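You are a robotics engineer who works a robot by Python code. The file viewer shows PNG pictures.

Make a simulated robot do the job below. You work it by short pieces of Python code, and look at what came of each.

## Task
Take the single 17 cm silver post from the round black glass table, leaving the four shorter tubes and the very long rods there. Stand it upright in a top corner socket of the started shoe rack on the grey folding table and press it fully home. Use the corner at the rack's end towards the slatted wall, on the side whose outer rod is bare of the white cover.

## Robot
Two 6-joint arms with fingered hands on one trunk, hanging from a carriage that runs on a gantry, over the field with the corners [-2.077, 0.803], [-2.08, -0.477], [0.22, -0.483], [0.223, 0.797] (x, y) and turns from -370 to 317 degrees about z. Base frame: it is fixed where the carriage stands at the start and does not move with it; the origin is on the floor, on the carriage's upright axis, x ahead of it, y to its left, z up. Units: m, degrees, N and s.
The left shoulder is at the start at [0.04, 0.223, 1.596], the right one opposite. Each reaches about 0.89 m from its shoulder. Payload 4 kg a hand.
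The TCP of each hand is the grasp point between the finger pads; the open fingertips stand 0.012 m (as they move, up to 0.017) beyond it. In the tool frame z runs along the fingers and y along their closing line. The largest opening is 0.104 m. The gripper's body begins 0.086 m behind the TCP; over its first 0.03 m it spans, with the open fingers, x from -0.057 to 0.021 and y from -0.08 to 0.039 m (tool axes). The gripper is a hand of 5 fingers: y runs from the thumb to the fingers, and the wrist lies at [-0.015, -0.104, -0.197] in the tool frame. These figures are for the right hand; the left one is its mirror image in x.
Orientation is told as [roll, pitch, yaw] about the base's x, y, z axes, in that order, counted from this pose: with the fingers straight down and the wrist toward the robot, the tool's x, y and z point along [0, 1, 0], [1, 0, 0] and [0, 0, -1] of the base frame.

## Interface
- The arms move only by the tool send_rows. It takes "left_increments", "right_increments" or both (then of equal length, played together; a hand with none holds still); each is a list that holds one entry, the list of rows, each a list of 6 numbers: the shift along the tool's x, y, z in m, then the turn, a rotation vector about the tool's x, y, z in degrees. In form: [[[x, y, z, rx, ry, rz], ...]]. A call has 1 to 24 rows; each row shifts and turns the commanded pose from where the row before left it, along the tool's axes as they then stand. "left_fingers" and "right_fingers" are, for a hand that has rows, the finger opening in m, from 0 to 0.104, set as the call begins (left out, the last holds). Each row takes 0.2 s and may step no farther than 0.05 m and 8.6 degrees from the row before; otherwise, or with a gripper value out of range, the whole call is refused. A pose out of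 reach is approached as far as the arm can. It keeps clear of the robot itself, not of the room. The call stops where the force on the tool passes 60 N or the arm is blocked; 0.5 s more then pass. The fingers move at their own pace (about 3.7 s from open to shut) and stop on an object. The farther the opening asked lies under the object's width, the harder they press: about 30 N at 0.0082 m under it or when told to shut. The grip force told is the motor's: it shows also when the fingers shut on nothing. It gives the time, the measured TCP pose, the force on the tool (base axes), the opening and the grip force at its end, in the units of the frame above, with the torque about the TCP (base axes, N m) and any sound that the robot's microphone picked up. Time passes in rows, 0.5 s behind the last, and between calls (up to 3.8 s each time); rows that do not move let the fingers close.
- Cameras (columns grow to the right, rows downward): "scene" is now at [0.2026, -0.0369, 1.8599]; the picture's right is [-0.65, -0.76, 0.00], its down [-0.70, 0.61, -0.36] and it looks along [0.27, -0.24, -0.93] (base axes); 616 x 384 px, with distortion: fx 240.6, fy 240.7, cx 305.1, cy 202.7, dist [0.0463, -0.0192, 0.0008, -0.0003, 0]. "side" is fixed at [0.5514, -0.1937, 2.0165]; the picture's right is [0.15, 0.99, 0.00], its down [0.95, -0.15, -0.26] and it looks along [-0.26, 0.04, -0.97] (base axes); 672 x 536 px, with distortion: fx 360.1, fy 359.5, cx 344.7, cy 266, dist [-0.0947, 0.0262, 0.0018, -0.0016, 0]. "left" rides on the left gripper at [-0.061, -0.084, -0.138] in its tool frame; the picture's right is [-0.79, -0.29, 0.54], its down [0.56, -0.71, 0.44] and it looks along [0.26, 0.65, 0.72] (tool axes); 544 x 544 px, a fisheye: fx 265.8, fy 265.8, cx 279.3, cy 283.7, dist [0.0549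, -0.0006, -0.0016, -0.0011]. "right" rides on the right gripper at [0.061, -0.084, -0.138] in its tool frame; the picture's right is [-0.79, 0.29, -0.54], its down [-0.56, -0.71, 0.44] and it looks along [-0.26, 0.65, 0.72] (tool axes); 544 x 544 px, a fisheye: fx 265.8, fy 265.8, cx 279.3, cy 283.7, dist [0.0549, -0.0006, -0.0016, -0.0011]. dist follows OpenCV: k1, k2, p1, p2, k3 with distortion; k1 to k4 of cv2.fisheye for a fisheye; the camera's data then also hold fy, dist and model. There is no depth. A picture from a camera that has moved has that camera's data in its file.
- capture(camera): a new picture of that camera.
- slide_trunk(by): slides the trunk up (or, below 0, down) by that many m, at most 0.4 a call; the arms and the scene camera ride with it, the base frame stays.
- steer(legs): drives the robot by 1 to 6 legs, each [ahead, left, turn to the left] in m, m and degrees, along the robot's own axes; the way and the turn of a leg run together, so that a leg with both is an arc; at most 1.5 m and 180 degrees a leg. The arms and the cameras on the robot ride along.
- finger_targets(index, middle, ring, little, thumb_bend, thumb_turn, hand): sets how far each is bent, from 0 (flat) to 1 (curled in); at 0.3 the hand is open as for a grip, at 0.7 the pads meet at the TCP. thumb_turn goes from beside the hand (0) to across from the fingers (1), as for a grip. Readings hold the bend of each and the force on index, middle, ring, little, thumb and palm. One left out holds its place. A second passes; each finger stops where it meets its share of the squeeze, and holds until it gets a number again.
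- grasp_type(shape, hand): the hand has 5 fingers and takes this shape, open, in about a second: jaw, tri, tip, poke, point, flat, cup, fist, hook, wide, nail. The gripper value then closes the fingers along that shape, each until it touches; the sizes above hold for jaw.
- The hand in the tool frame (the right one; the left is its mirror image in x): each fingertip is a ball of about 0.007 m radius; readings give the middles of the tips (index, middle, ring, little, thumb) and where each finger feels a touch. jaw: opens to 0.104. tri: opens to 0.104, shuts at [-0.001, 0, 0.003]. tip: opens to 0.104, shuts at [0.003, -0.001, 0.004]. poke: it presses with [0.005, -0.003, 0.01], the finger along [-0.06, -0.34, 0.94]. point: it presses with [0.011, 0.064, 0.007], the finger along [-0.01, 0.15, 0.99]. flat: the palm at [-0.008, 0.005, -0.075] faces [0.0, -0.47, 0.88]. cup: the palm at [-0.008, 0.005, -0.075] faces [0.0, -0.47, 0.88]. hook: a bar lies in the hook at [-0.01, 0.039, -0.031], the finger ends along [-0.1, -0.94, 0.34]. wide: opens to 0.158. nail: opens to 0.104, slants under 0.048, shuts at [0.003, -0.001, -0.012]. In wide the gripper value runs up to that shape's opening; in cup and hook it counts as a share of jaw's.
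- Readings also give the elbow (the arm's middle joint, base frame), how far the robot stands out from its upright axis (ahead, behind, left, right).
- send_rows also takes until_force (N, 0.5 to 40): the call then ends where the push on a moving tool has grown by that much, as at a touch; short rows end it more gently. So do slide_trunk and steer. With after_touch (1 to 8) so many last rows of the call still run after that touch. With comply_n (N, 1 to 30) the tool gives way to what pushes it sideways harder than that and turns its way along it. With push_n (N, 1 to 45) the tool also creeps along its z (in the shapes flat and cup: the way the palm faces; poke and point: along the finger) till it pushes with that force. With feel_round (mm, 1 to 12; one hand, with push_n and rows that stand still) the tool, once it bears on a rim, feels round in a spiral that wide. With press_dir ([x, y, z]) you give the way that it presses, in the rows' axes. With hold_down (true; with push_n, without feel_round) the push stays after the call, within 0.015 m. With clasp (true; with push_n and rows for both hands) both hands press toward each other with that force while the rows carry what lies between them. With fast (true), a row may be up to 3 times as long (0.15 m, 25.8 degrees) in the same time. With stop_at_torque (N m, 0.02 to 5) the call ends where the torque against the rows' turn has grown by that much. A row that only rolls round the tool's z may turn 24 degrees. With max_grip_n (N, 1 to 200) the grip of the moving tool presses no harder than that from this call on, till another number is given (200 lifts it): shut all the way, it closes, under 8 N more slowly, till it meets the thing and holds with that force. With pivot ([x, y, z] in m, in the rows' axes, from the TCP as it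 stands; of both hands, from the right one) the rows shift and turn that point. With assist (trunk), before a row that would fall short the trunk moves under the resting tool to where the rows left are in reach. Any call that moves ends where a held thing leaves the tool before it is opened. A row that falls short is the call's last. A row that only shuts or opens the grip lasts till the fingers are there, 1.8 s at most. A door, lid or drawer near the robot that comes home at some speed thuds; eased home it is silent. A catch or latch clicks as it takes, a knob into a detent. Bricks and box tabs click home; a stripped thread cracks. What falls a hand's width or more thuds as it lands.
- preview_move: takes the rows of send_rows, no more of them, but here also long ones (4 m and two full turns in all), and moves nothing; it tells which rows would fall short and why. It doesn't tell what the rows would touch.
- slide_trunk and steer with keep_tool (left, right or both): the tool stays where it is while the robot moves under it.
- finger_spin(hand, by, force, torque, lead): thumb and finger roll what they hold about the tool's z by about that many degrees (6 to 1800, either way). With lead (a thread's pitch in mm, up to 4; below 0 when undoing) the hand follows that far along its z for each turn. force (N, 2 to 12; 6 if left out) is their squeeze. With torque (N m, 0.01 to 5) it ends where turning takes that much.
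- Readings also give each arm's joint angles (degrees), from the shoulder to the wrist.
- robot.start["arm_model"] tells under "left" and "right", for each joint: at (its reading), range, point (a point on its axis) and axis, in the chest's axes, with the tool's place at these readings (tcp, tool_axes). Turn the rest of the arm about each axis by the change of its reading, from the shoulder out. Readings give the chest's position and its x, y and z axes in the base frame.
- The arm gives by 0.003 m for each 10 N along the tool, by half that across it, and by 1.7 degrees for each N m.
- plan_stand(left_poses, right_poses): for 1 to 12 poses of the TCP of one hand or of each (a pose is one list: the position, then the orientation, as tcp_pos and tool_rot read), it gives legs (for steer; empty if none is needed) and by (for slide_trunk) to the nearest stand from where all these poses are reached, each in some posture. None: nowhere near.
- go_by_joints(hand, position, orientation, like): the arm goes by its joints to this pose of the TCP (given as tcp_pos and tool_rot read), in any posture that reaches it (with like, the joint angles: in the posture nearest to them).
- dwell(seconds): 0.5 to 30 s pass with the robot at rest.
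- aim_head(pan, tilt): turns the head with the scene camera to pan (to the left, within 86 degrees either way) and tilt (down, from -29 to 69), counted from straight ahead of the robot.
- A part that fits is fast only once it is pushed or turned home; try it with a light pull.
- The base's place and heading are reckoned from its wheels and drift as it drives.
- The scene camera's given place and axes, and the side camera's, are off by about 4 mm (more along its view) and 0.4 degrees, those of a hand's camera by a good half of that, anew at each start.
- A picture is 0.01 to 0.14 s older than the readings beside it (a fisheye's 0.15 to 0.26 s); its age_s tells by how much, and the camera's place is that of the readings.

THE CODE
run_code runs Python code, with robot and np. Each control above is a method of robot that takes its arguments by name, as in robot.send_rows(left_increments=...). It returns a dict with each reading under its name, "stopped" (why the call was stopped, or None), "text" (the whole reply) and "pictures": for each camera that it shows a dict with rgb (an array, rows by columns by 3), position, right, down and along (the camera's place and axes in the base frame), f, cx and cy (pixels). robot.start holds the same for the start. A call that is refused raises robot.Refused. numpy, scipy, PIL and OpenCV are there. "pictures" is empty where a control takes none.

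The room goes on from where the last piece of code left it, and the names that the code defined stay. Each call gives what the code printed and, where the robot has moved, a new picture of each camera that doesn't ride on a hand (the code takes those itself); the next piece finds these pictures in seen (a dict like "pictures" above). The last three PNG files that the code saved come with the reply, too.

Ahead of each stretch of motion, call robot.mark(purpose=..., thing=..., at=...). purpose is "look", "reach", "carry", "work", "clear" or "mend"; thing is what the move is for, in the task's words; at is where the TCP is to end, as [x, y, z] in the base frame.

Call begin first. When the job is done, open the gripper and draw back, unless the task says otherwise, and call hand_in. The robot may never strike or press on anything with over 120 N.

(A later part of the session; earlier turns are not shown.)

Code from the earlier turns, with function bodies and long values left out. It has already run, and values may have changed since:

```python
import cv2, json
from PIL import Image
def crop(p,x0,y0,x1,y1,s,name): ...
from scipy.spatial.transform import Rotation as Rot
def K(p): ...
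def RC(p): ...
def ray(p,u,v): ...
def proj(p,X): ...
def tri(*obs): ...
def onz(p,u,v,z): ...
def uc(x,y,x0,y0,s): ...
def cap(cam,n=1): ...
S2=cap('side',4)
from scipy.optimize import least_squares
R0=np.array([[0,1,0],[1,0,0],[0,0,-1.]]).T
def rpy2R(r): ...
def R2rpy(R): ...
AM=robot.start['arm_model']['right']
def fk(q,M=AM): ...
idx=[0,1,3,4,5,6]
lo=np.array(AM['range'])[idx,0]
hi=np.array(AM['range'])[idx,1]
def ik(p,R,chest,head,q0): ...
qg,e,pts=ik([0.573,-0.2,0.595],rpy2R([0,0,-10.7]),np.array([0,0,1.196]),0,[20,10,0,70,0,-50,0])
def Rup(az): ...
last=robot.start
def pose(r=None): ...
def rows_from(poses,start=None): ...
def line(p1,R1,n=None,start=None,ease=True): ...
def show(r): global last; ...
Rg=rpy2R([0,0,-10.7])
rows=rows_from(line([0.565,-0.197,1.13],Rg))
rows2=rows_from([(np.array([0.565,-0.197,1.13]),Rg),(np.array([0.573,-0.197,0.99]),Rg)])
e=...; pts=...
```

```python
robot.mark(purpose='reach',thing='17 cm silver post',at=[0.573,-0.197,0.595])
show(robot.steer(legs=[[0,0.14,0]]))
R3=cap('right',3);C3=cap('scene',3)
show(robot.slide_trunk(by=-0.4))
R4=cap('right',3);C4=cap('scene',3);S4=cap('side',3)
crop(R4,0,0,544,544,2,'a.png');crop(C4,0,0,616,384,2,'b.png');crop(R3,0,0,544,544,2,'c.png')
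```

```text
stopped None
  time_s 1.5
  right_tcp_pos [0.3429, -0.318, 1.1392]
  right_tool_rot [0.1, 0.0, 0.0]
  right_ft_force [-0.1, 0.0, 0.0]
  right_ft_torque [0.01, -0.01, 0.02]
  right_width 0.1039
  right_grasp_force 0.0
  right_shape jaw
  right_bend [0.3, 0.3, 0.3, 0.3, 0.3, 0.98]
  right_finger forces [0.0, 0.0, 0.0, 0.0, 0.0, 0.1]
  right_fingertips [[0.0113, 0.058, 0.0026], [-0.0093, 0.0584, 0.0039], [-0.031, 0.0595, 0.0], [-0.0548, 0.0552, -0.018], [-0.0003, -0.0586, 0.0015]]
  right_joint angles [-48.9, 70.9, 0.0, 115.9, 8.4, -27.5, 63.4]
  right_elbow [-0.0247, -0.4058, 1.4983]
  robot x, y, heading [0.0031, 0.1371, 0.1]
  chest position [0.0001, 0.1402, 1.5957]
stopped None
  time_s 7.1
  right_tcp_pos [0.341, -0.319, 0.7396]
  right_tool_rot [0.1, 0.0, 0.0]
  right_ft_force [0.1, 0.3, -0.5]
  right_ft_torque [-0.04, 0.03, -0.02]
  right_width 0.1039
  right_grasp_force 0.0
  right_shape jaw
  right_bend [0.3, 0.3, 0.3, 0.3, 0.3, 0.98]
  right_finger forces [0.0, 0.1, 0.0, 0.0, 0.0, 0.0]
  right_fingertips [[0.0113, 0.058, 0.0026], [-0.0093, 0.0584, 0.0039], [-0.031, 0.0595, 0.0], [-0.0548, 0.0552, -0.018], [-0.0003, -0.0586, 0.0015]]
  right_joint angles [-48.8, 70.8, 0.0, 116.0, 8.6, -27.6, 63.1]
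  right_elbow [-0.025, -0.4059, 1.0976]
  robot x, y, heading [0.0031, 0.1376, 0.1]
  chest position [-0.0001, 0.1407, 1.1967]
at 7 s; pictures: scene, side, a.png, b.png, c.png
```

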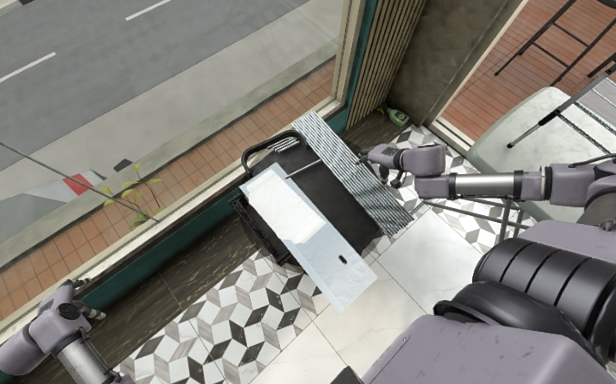

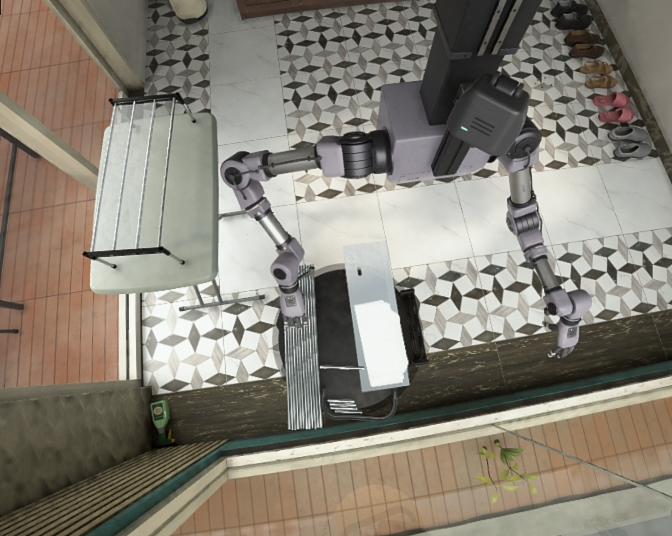

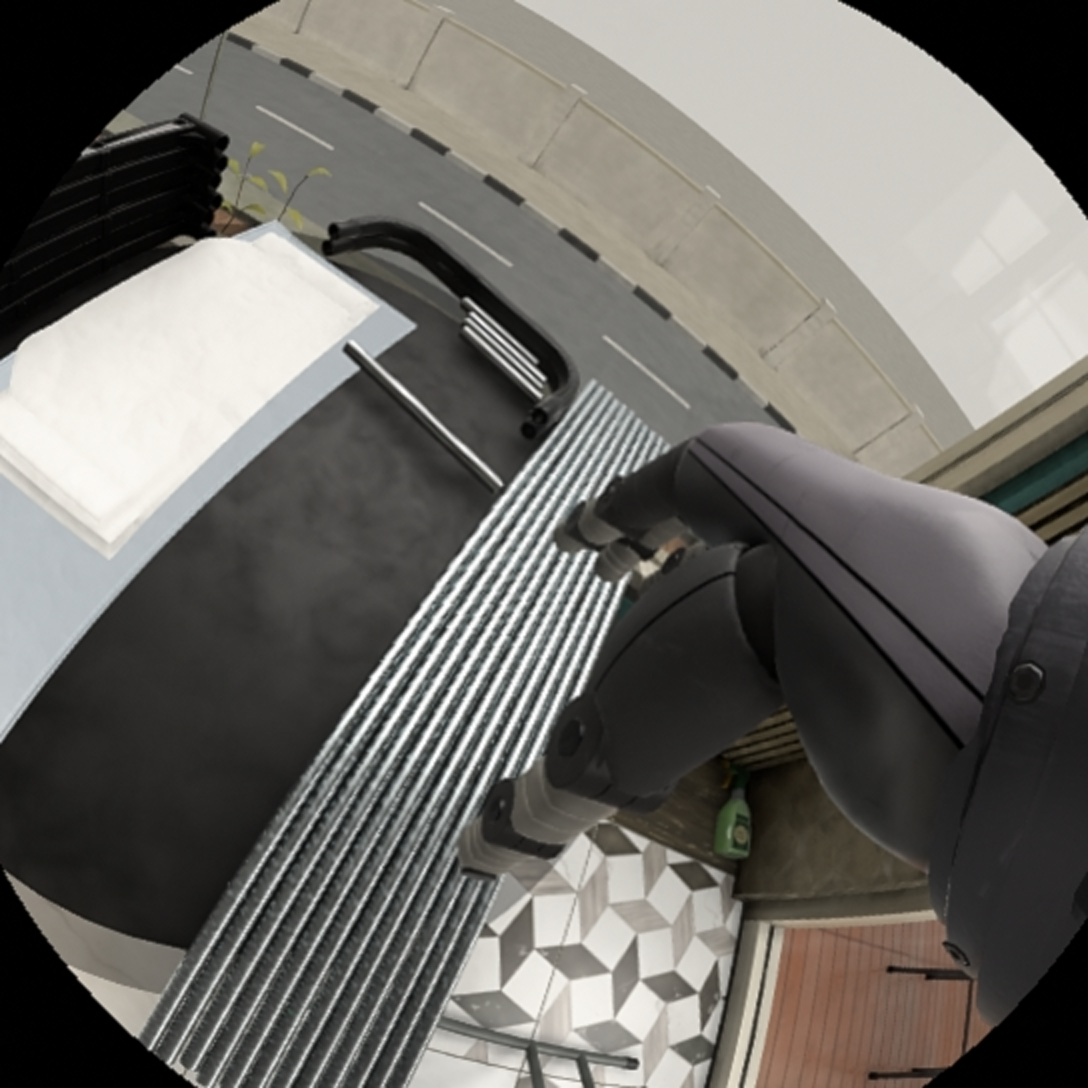

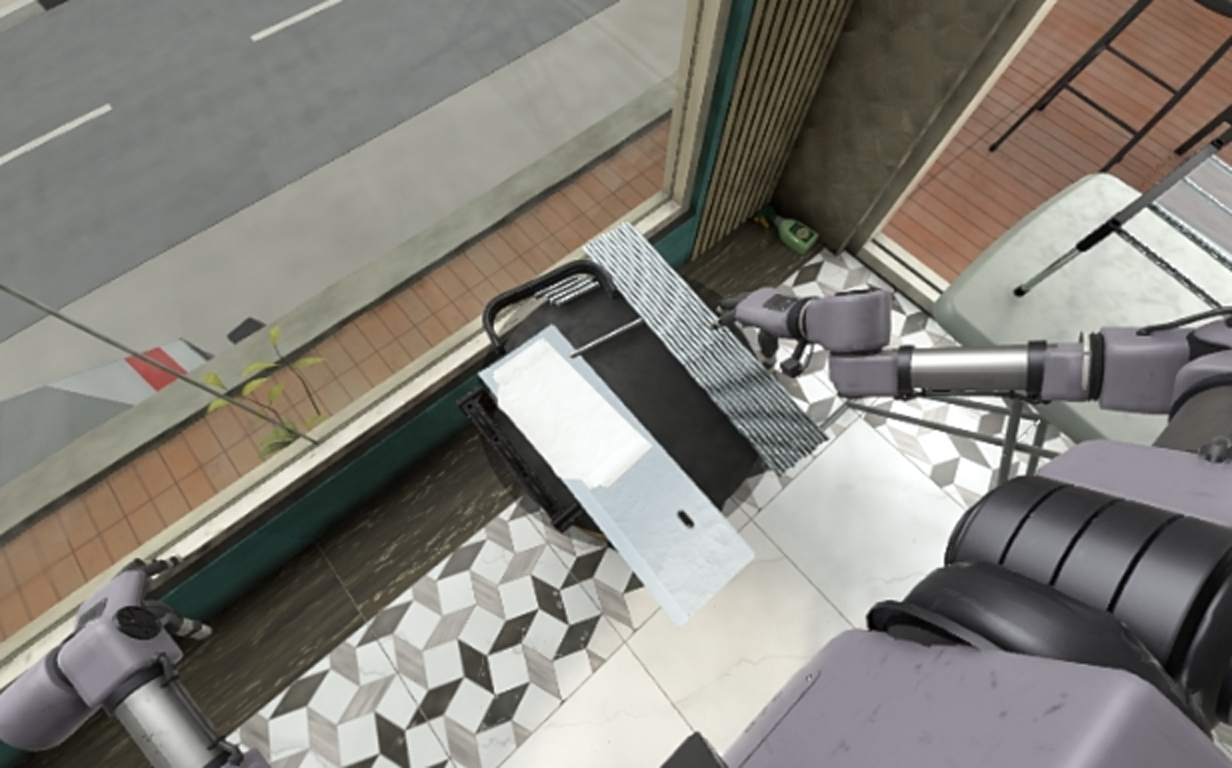

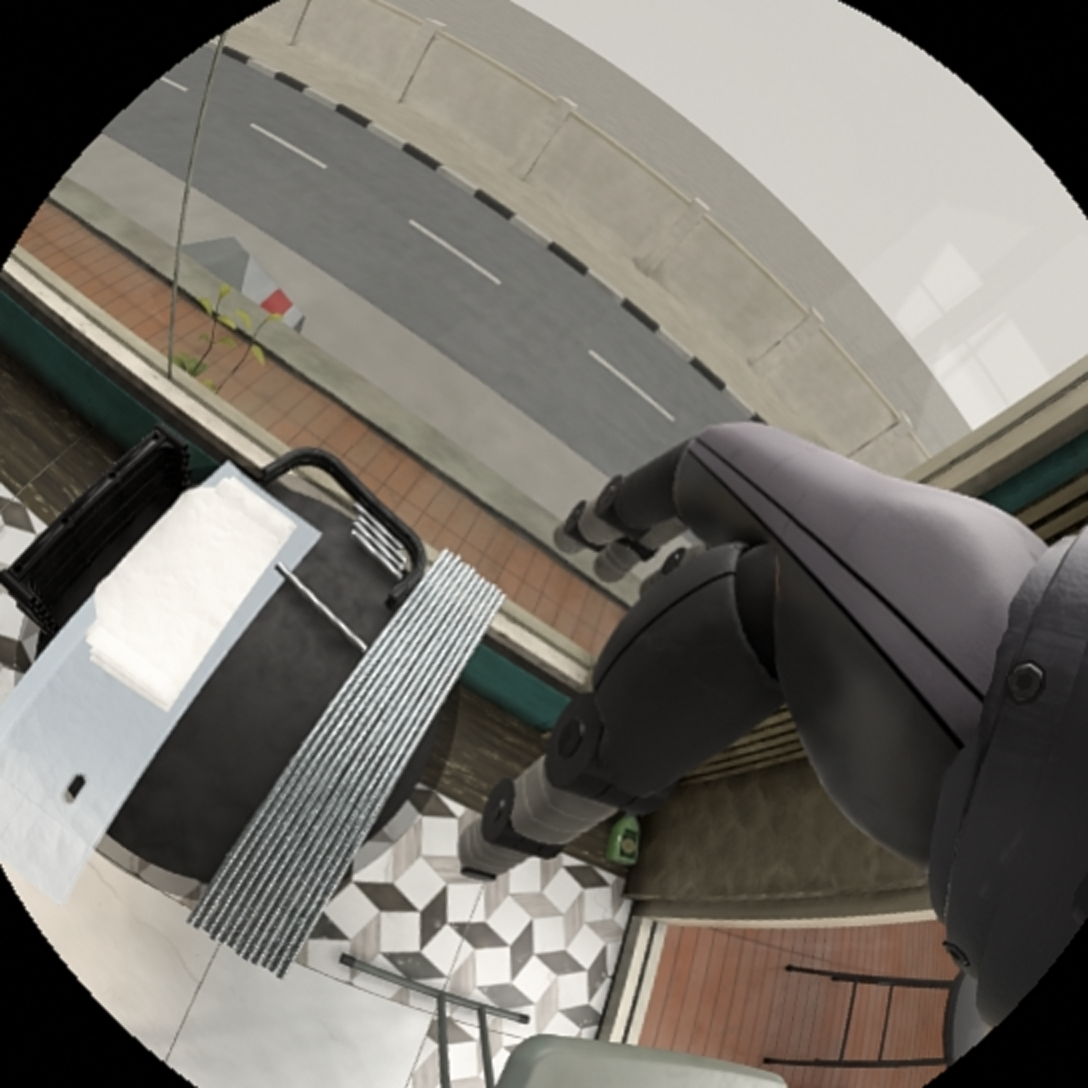

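```python
oA=[(S2,*uc(178,265,305,345,12)),(R4,*uc(503,487,0,0,2)),(R3,*uc(366,650,0,0,2)),(C4,*uc(641,321,0,0,2))]
oB=[(S2,*uc(711,281,305,345,12)),(R4,*uc(348,344,0,0,2)),(R3,*uc(278,566,0,0,2)),(C4,*uc(571,355,0,0,2))]
A,eA=tri(*oA);B,eB=tri(*oB);print(A,eA,B,eB,np.linalg.norm(A-B),np.degrees(np.arctan2(*(B-A)[:2])))
print(tri(*oA[1:3]),tri(*oB[1:3]))
print('bag',tri((S2,*uc(686,568,305,345,12)),(R4,*uc(417,325,0,0,2)),(R3,*uc(321,533,0,0,2))))
crop(R4,160,150,280,260,9,'a.png');crop(C4,495,60,616,160,9,'b.png');crop(S4,75,85,215,295,5,'c.png')
```

```text
[ 0.5549 -0.2914  0.5885] [0.0026, 0.0027, 0.0031, 0.0062] [ 0.5851 -0.1255  0.5919] [0.0019, 0.003, 0.0035, 0.0079] 0.1687125284558756 10.328022617184264
(array([ 0.5492, -0.2918,  0.5939]), [0.0016, 0.0016]) (array([ 0.582 , -0.1253,  0.5907]), [0.0002, 0.0002])
bag (array([ 0.6704, -0.1449,  0.5807]), [0.0015, 0.0014, 0.0029])
at 7 s; pictures: a.png, b.png, c.png
```

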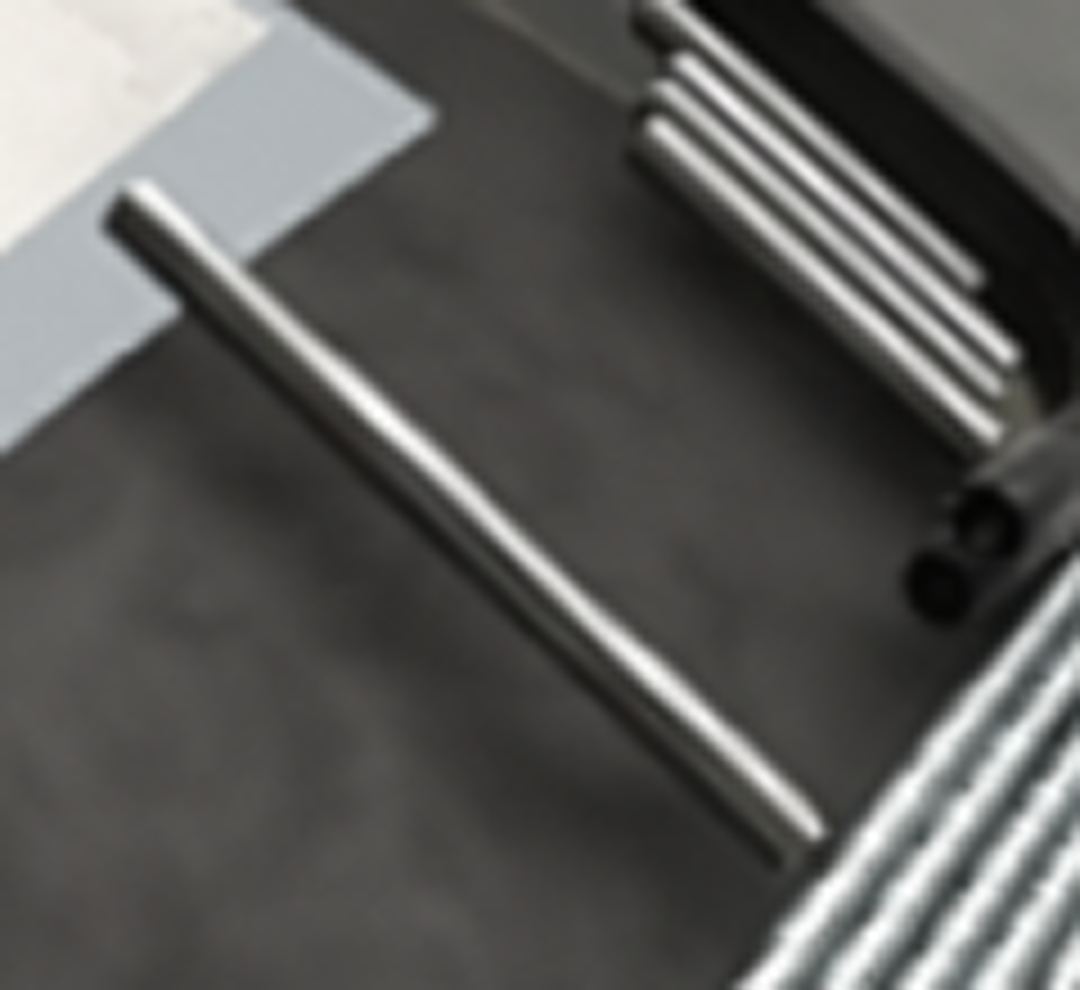

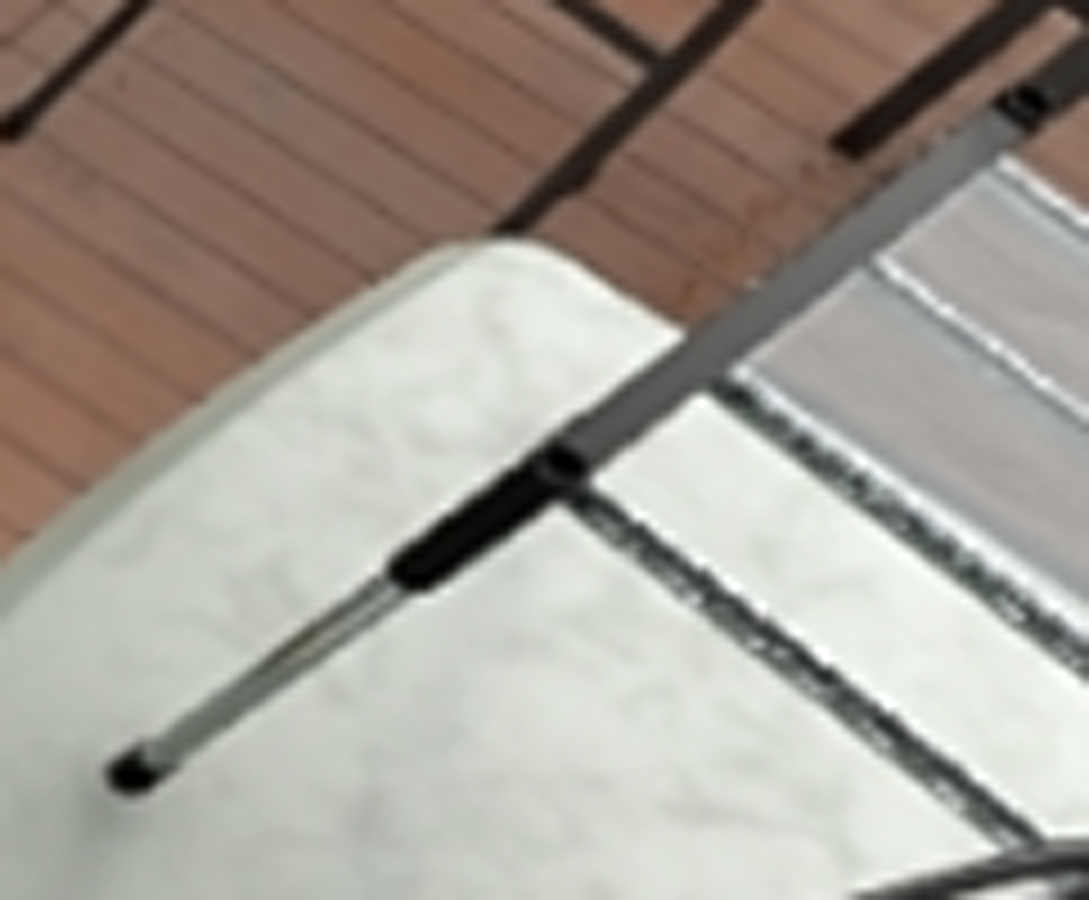

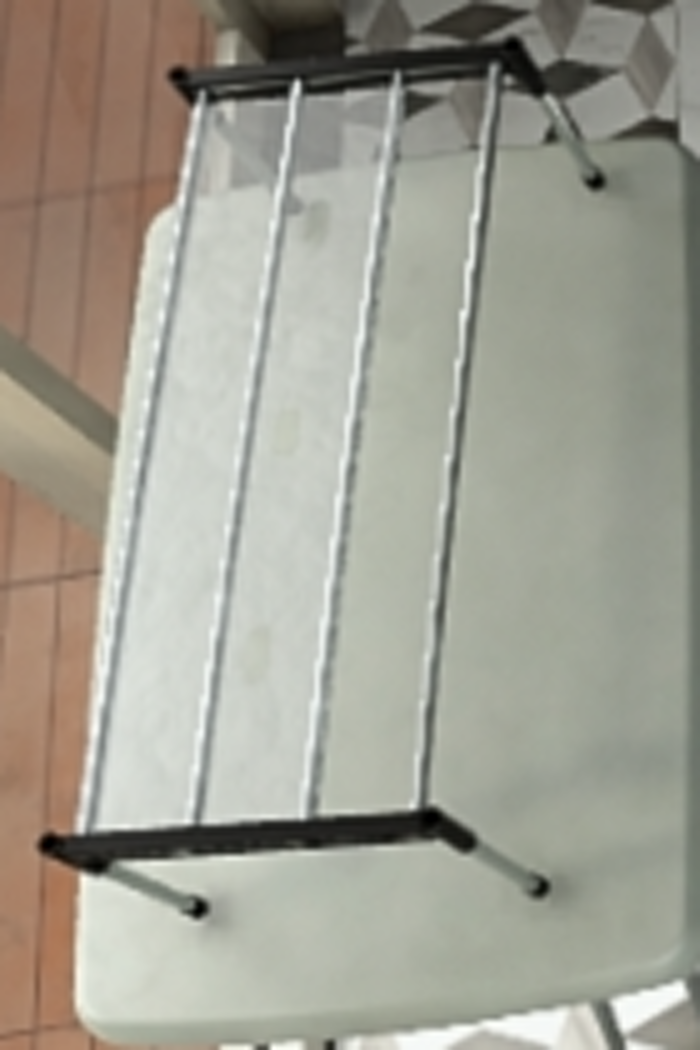

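```python
print('socket',tri((S2,*uc(773,213,75,225,9)),(C4,*uc(561,465,495,60,9))))
print('far',tri((S2,*uc(90,258,75,225,9)),(C4,*uc(1024,103,495,60,9))))
print('foot',tri((S4,*uc(539,886,75,85,5)),(C4,*uc(133,772,495,60,9))))
print('sleeve bottom',tri((S4,*uc(464,842,75,85,5)),(C4,*uc(415,568,495,60,9))))
rows=rows_from(line([0.568,-0.198,0.655],rpy2R([0,0,-10.5]),n=12))
pv=robot.preview_move(right_increments=[rows])['text'];print(pv)
if 'fall short' not in pv:
    show(robot.send_rows(right_increments=[rows],right_fingers=0.036))
    R5=cap('right',3);C5=cap('scene',2);crop(R5,0,0,544,544,2,'a.png');crop(R5,150,230,370,450,5,'b.png')
```

```text
socket (array([ 0.1105, -0.732 ,  0.9216]), [0.0031, 0.0031])
far (array([ 0.0857, -0.9927,  0.923 ]), [0.0027, 0.0027])
foot (array([ 0.1129, -0.7278,  0.7624]), [0.0036, 0.0036])
sleeve bottom (array([ 0.1119, -0.7317,  0.8734]), [0.0029, 0.0029])
every row is in reach
right fingertips at the last pose, as now bent (base frame): [[0.628, -0.197, 0.651], [0.625, -0.218, 0.651], [0.621, -0.239, 0.655], [0.613, -0.261, 0.673], [0.511, -0.187, 0.652]]
stopped None
  time_s 10.5
  right_tcp_pos [0.5693, -0.1976, 0.6547]
  right_tool_rot [0.1, -0.1, -10.3]
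  right_ft_force [0.2, 0.4, 0.0]
  right_ft_torque [0.01, -0.03, -0.02]
  right_width 0.0361
  right_grasp_force 0.1
  right_shape jaw
  right_bend [0.56, 0.57, 0.56, 0.56, 0.55, 1.0]
  right_finger forces [0.0, 0.0, 0.1, 0.0, 0.1, 0.1]
  right_fingertips [[0.0087, 0.0252, 0.0044], [-0.0103, 0.0245, 0.0045], [-0.0282, 0.0242, 0.0004], [-0.0493, 0.0255, -0.0112], [0.0005, -0.0261, 0.0028]]
  right_joint angles [14.7, 6.4, 0.0, 75.5, -0.2, -53.8, 10.9]
  right_elbow [0.154, -0.1219, 0.8737]
  robot x, y, heading [0.0031, 0.1376, 0.1]
  chest position [-0.0002, 0.1407, 1.1966]
at 10 s; pictures: scene, side, a.png, b.png
```

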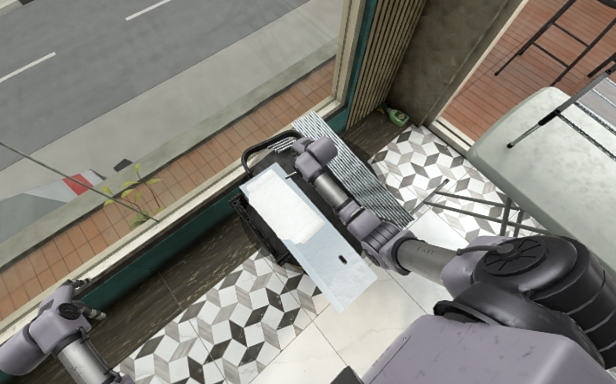

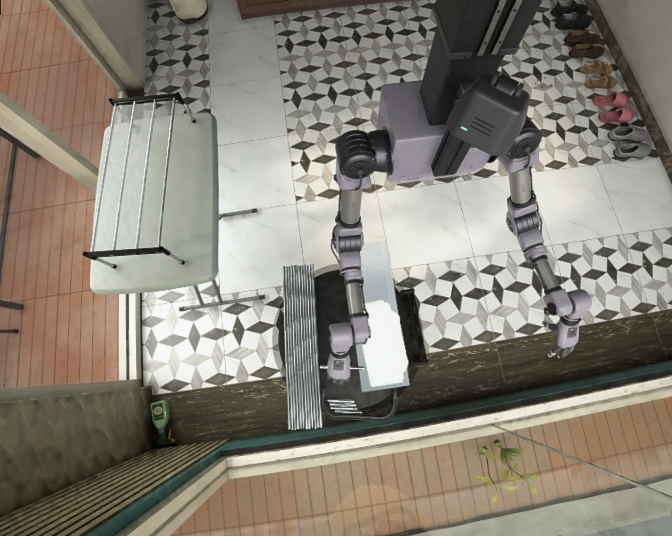

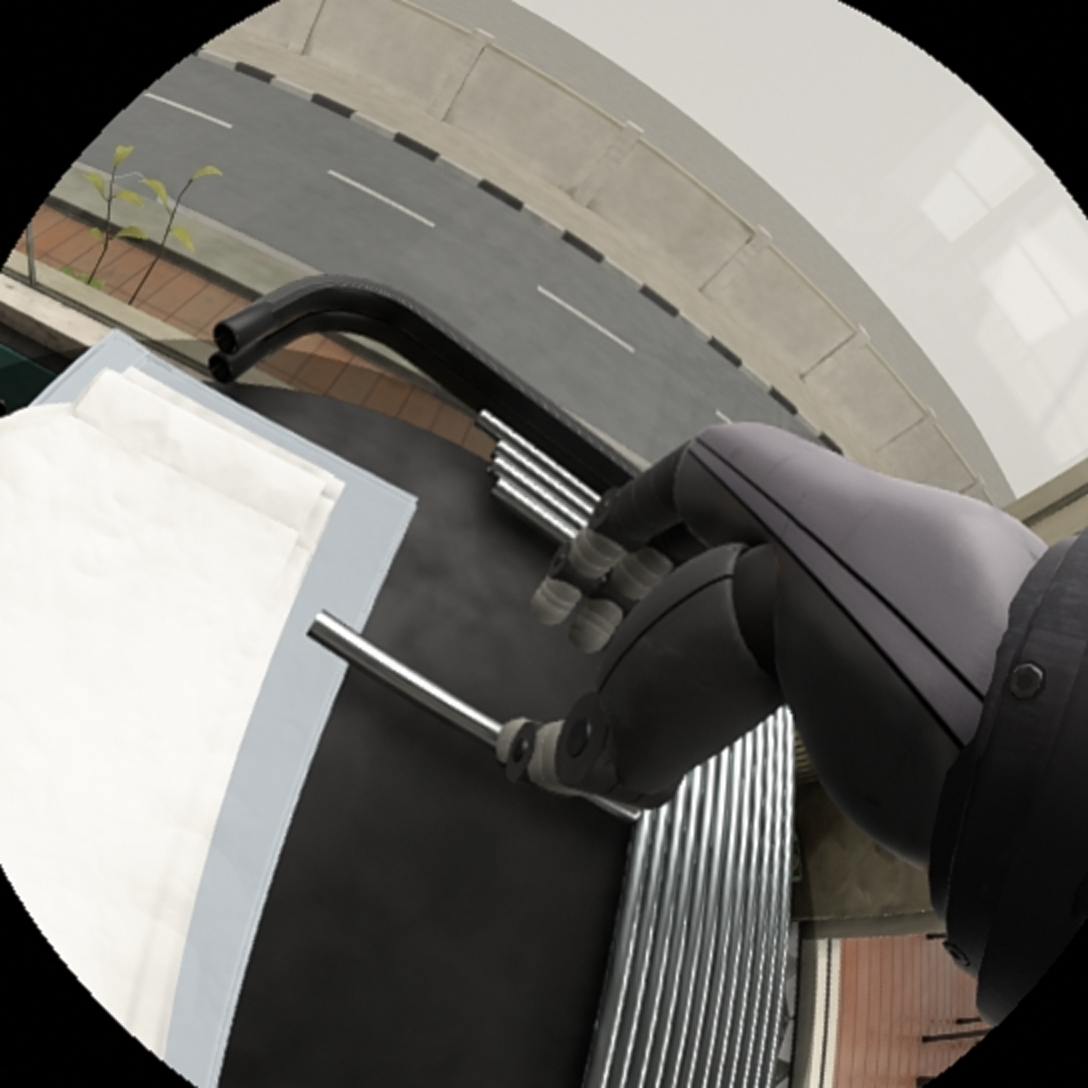

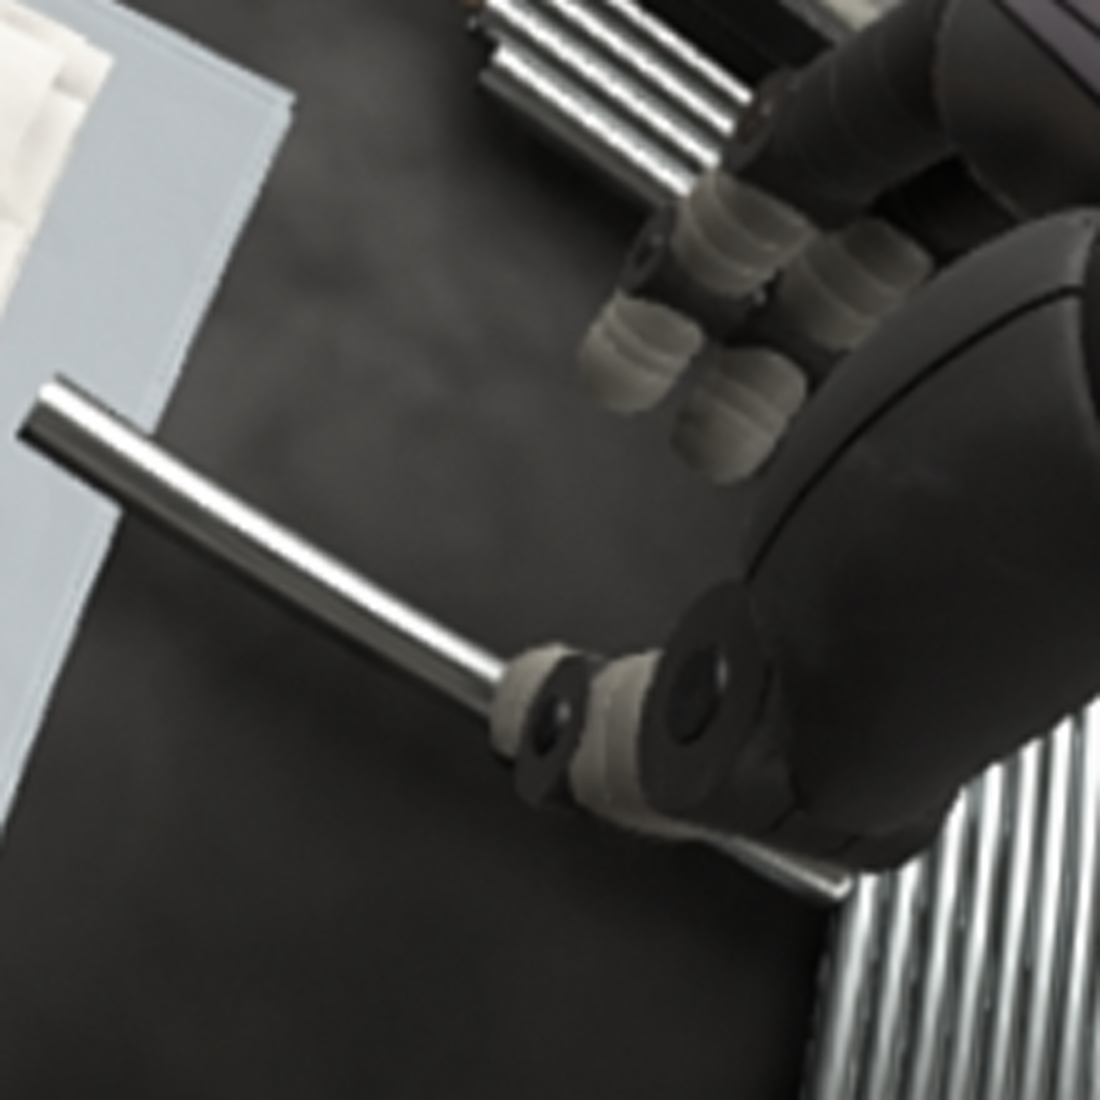

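```python
oB=[(R4,*uc(124,200,160,150,9)),(R3,*uc(278,566,0,0,2)),(R5,*uc(38,405,150,230,5))]
oA=[(R4,*uc(806,850,160,150,9)),(R3,*uc(366,650,0,0,2)),(R5,*uc(842,892,150,230,5))]
A,eA=tri(*oA);B,eB=tri(*oB);print(A,eA,B,eB,np.linalg.norm(A-B),np.degrees(np.arctan2(*(B-A)[:2])))
print(tri(oA[0],oA[2]),tri(oB[0],oB[2]))
print('bag',tri((R4,*uc(440,116,160,150,9)),(R5,*uc(295,99,150,230,5))))
a=ray(R5,*uc(57,374,150,230,5))[1];b=ray(R5,*uc(18,434,150,230,5))[1];print('dia',np.linalg.norm(a-b)*np.linalg.norm(B-R5['position']))
def overlay(p,pts,x0,y0,x1,y1,s,name,gamma=1,r=3):
    im=(255*(p['rgb']/255.)**gamma).astype(np.uint8)
    c=cv2.resize(im[y0:y1,x0:x1],None,fx=s,fy=s,interpolation=cv2.INTER_CUBIC).copy()
    for X,col in pts:
        for u,v in proj(p,X): cv2.circle(c,(int(round((u-x0+.5)*s-.5)),int(round((v-y0+.5)*s-.5))),r,col,-1)
    Image.fromarray(c).save(name)
p,R=pose()
overlay(R5,[([p+R@np.array([x,0,0.005]) for x in(-.08,-.09,-.1,-.11,-.12,-.13,0,.03,.06)],(255,0,0)),([p+R@np.array(t) for t in last['right_fingertips']],(0,255,0)),([A+(B-A)*t for t in np.linspace(0,1,11)],(0,0,255))],140,250,440,450,4,'a.png',gamma=.7)
```

```text
[ 0.549  -0.2911  0.591 ] [0.001, 0.0017, 0.0009] [ 0.5828 -0.1247  0.5895] [0.0002, 0.0003, 0.0004] 0.16975506325764345 11.507560686320408
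(array([ 0.5482, -0.2916,  0.5906]), [0.0001, 0.0001]) (array([ 0.5832, -0.1246,  0.5893]), [0.0002, 0.0002])
bag (array([ 0.671 , -0.1463,  0.5796]), [0.0004, 0.0004])
dia 0.011406289013378998
at 10 s; pictures: a.png
```

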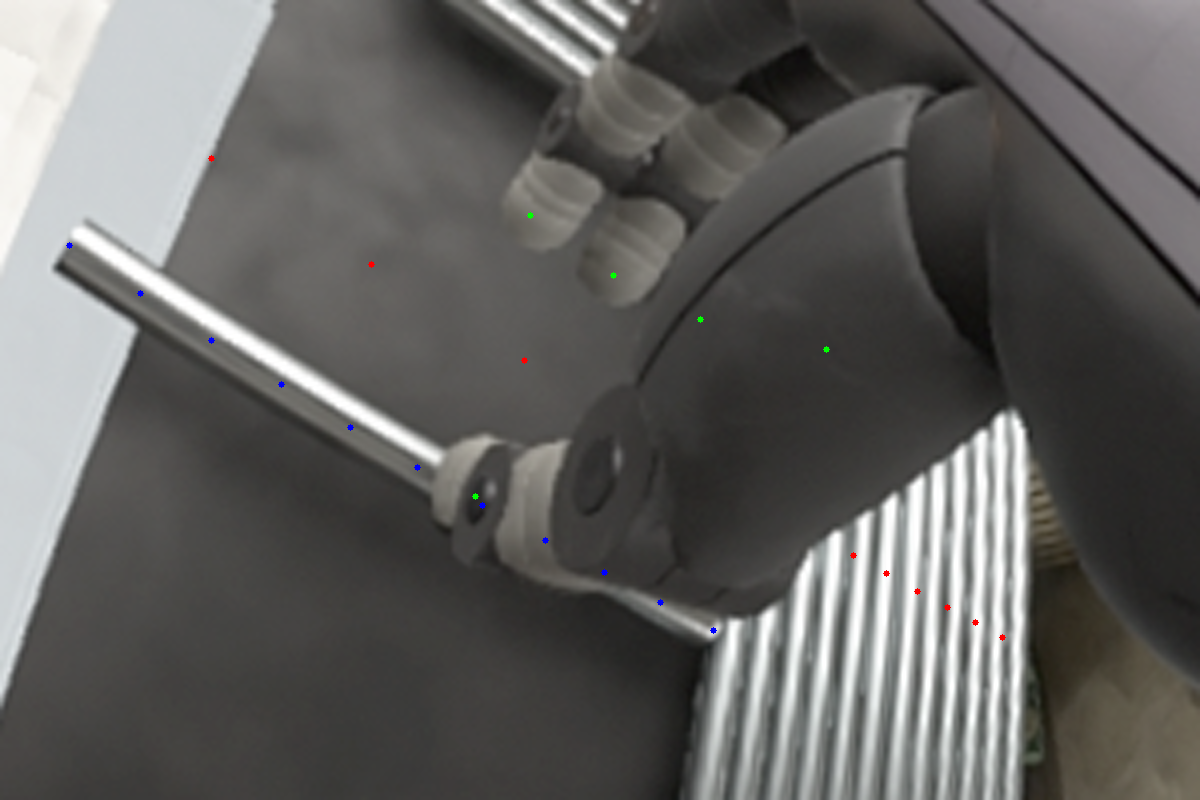

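```python
Rg=rpy2R([0,0,-11.5]);G=A+(B-A)/np.linalg.norm(B-A)*0.098;print(G)
r=robot.send_rows(right_increments=[rows_from(line([G[0],G[1],0.604],Rg,n=4))],right_fingers=0.028);last=r
print(r['stopped'],r['right_tcp_pos'],r['right_ft_force'])
if not r['stopped']:
    r=robot.send_rows(right_increments=[[[0,0,0.0015,0,0,0]]*12],until_force=2.0);show(r)
R6=cap('right',3);crop(R6,100,230,420,450,3,'a.png')
```

```text
[ 0.5685 -0.195   0.5901]
None [0.5683, -0.1958, 0.6043] [0.8, 0.7, 0.0]
stopped stopped in row 11 (right hand): the force on the tool changed by as much as was asked; the commanded pose now lies on the row's line, as far along as the tool got
  time_s 14.3
  right_tcp_pos [0.569, -0.1961, 0.5925]
  right_tool_rot [-0.2, 0.3, -11.8]
  right_ft_force [-0.6, 1.0, 1.4]
  right_ft_torque [0.03, -0.03, 0.04]
  right_width 0.0289
  right_grasp_force 0.1
  right_shape jaw
  right_bend [0.59, 0.59, 0.59, 0.59, 0.58, 1.0]
  right_finger forces [1.9, 0.0, 0.0, 0.1, 0.1, 0.0]
  right_fingertips [[0.0064, 0.0211, 0.004], [-0.0103, 0.0214, 0.0041], [-0.029, 0.0214, 0.0], [-0.0482, 0.0221, -0.0121], [-0.0007, -0.0229, 0.0034]]
  right_touch [[0.0108, 0.0222, 0.0122], None, None, None, None]
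  right_joint angles [17.1, 4.9, 0.0, 60.3, -3.8, -41.5, 13.9]
  right_elbow [0.1715, -0.112, 0.8789]
  robot x, y, heading [0.0031, 0.1376, 0.1]
  chest position [-0.0002, 0.1408, 1.1966]
at 14 s; pictures: scene, side, a.png
```

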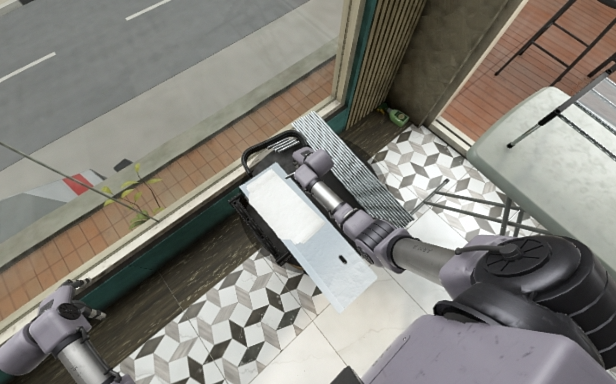

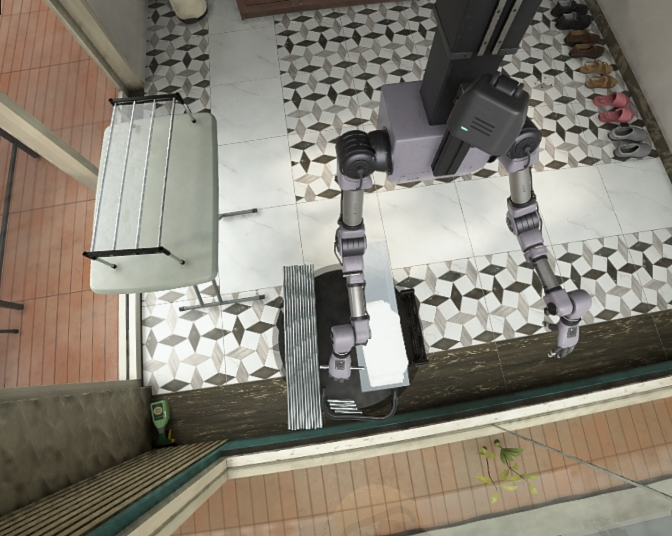

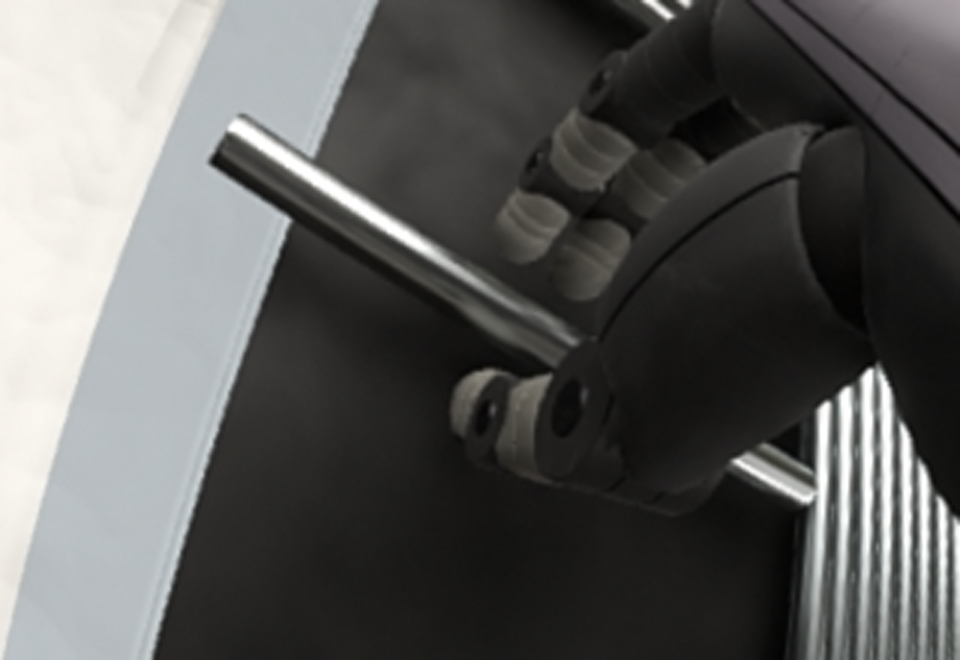

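```python
r=robot.send_rows(right_increments=[[[0,0,-0.0004,0,0,0]]+[[0]*6]*6],right_fingers=0.0);show(r)
R7=cap('right',3);p,R=pose()
overlay(R7,[([p+R@np.array([x,0,0.004]) for x in(-.097,-.08,0,.03,.073)],(255,0,0))],100,230,420,450,3,'a.png',gamma=.7)
```

```text
stopped stopped in row 7 (right hand): the held thing left the tool; the commanded pose is now the measured one
  time_s 17.8
  right_tcp_pos [0.5724, -0.1982, 0.5996]
  right_tool_rot [-0.3, -0.1, -11.9]
  right_ft_force [0.4, -0.8, 2.1]
  right_mean force [0.37, -0.14, 12.23]
  right_ft_torque [-0.02, -0.01, -0.01]
  right_width 0.0011
  right_grasp_force 4.2
  right_shape jaw
  right_bend [0.7, 0.71, 0.71, 0.72, 0.68, 1.0]
  right_finger forces [2.8, 0.0, 0.0, 0.0, 0.1, 0.0]
  right_fingertips [[0.006, 0.004, 0.0046], [-0.0101, 0.0048, 0.0031], [-0.0258, 0.0024, 0.0], [-0.0429, 0.0011, -0.012], [-0.0011, -0.0069, 0.0014]]
  right_touch [[0.0058, 0.0003, 0.0059], None, None, None, None]
  right_joint angles [17.2, 5.0, 0.0, 61.5, -3.9, -42.4, 13.9]
  right_elbow [0.1682, -0.1081, 0.8771]
  robot x, y, heading [0.0031, 0.1376, 0.1]
  chest position [-0.0001, 0.1407, 1.1964]
at 19 s; pictures: scene, side, a.png
```

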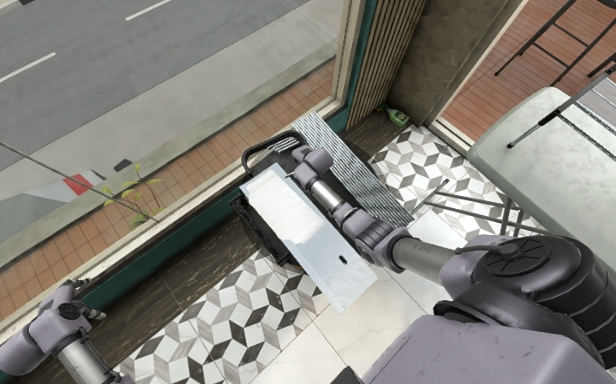

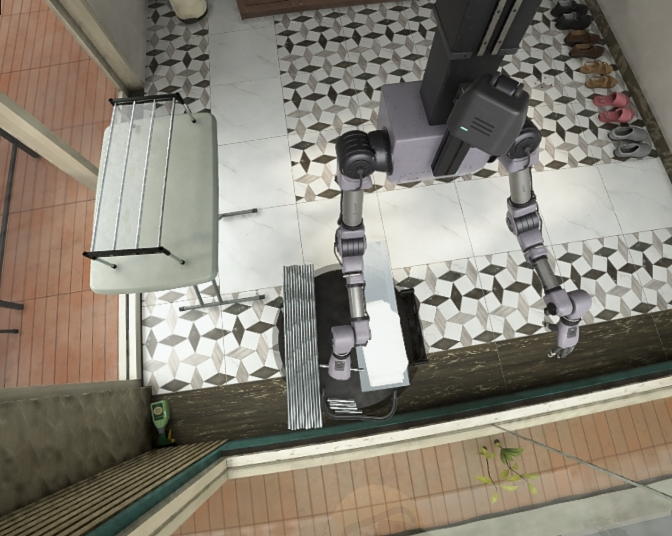

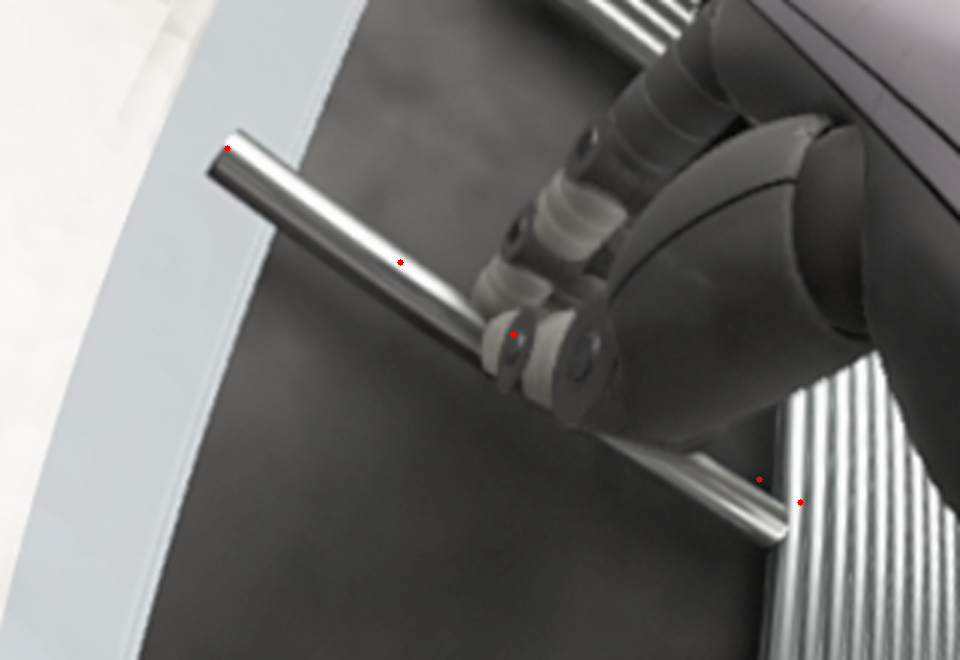

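```python
oB=[(R4,*uc(124,200,160,150,9)),(R5,*uc(38,405,150,230,5)),(R6,*uc(226,140,100,230,3))]
print(tri(*oB),tri(*oB[1:]))
for z in (0.586,0.588,0.59):
    a=onz(R7,*uc(780,533,100,230,3),z);b=onz(R7,*uc(222,152,100,230,3),z);print(a,b,np.linalg.norm(a-b),np.degrees(np.arctan2(*(b-a)[:2])))
p,R=pose()
overlay(R7,[([p+R@np.array([x,0,-0.012]) for x in(-.11,-.1,-.09,-.08)],(255,0,0))],220,260,420,430,6,'a.png',gamma=.55)
overlay(R6,[],220,260,420,430,6,'b.png',gamma=.55)
```

```text
(array([ 0.5844, -0.1241,  0.5884]), [0.0003, 0.001, 0.0012]) (array([ 0.5798, -0.1239,  0.598 ]), [0.0008, 0.0008])
[ 0.5456 -0.2964  0.586 ] [ 0.5914 -0.1266  0.586 ] 0.1758320484054039 15.107845087778733
[ 0.545  -0.2941  0.588 ] [ 0.5902 -0.1266  0.588 ] 0.17353509153531377 15.10784508777874
[ 0.5445 -0.2918  0.59  ] [ 0.5891 -0.1265  0.59  ] 0.17123813466522356 15.107845087778752
at 19 s; pictures: a.png, b.png
```

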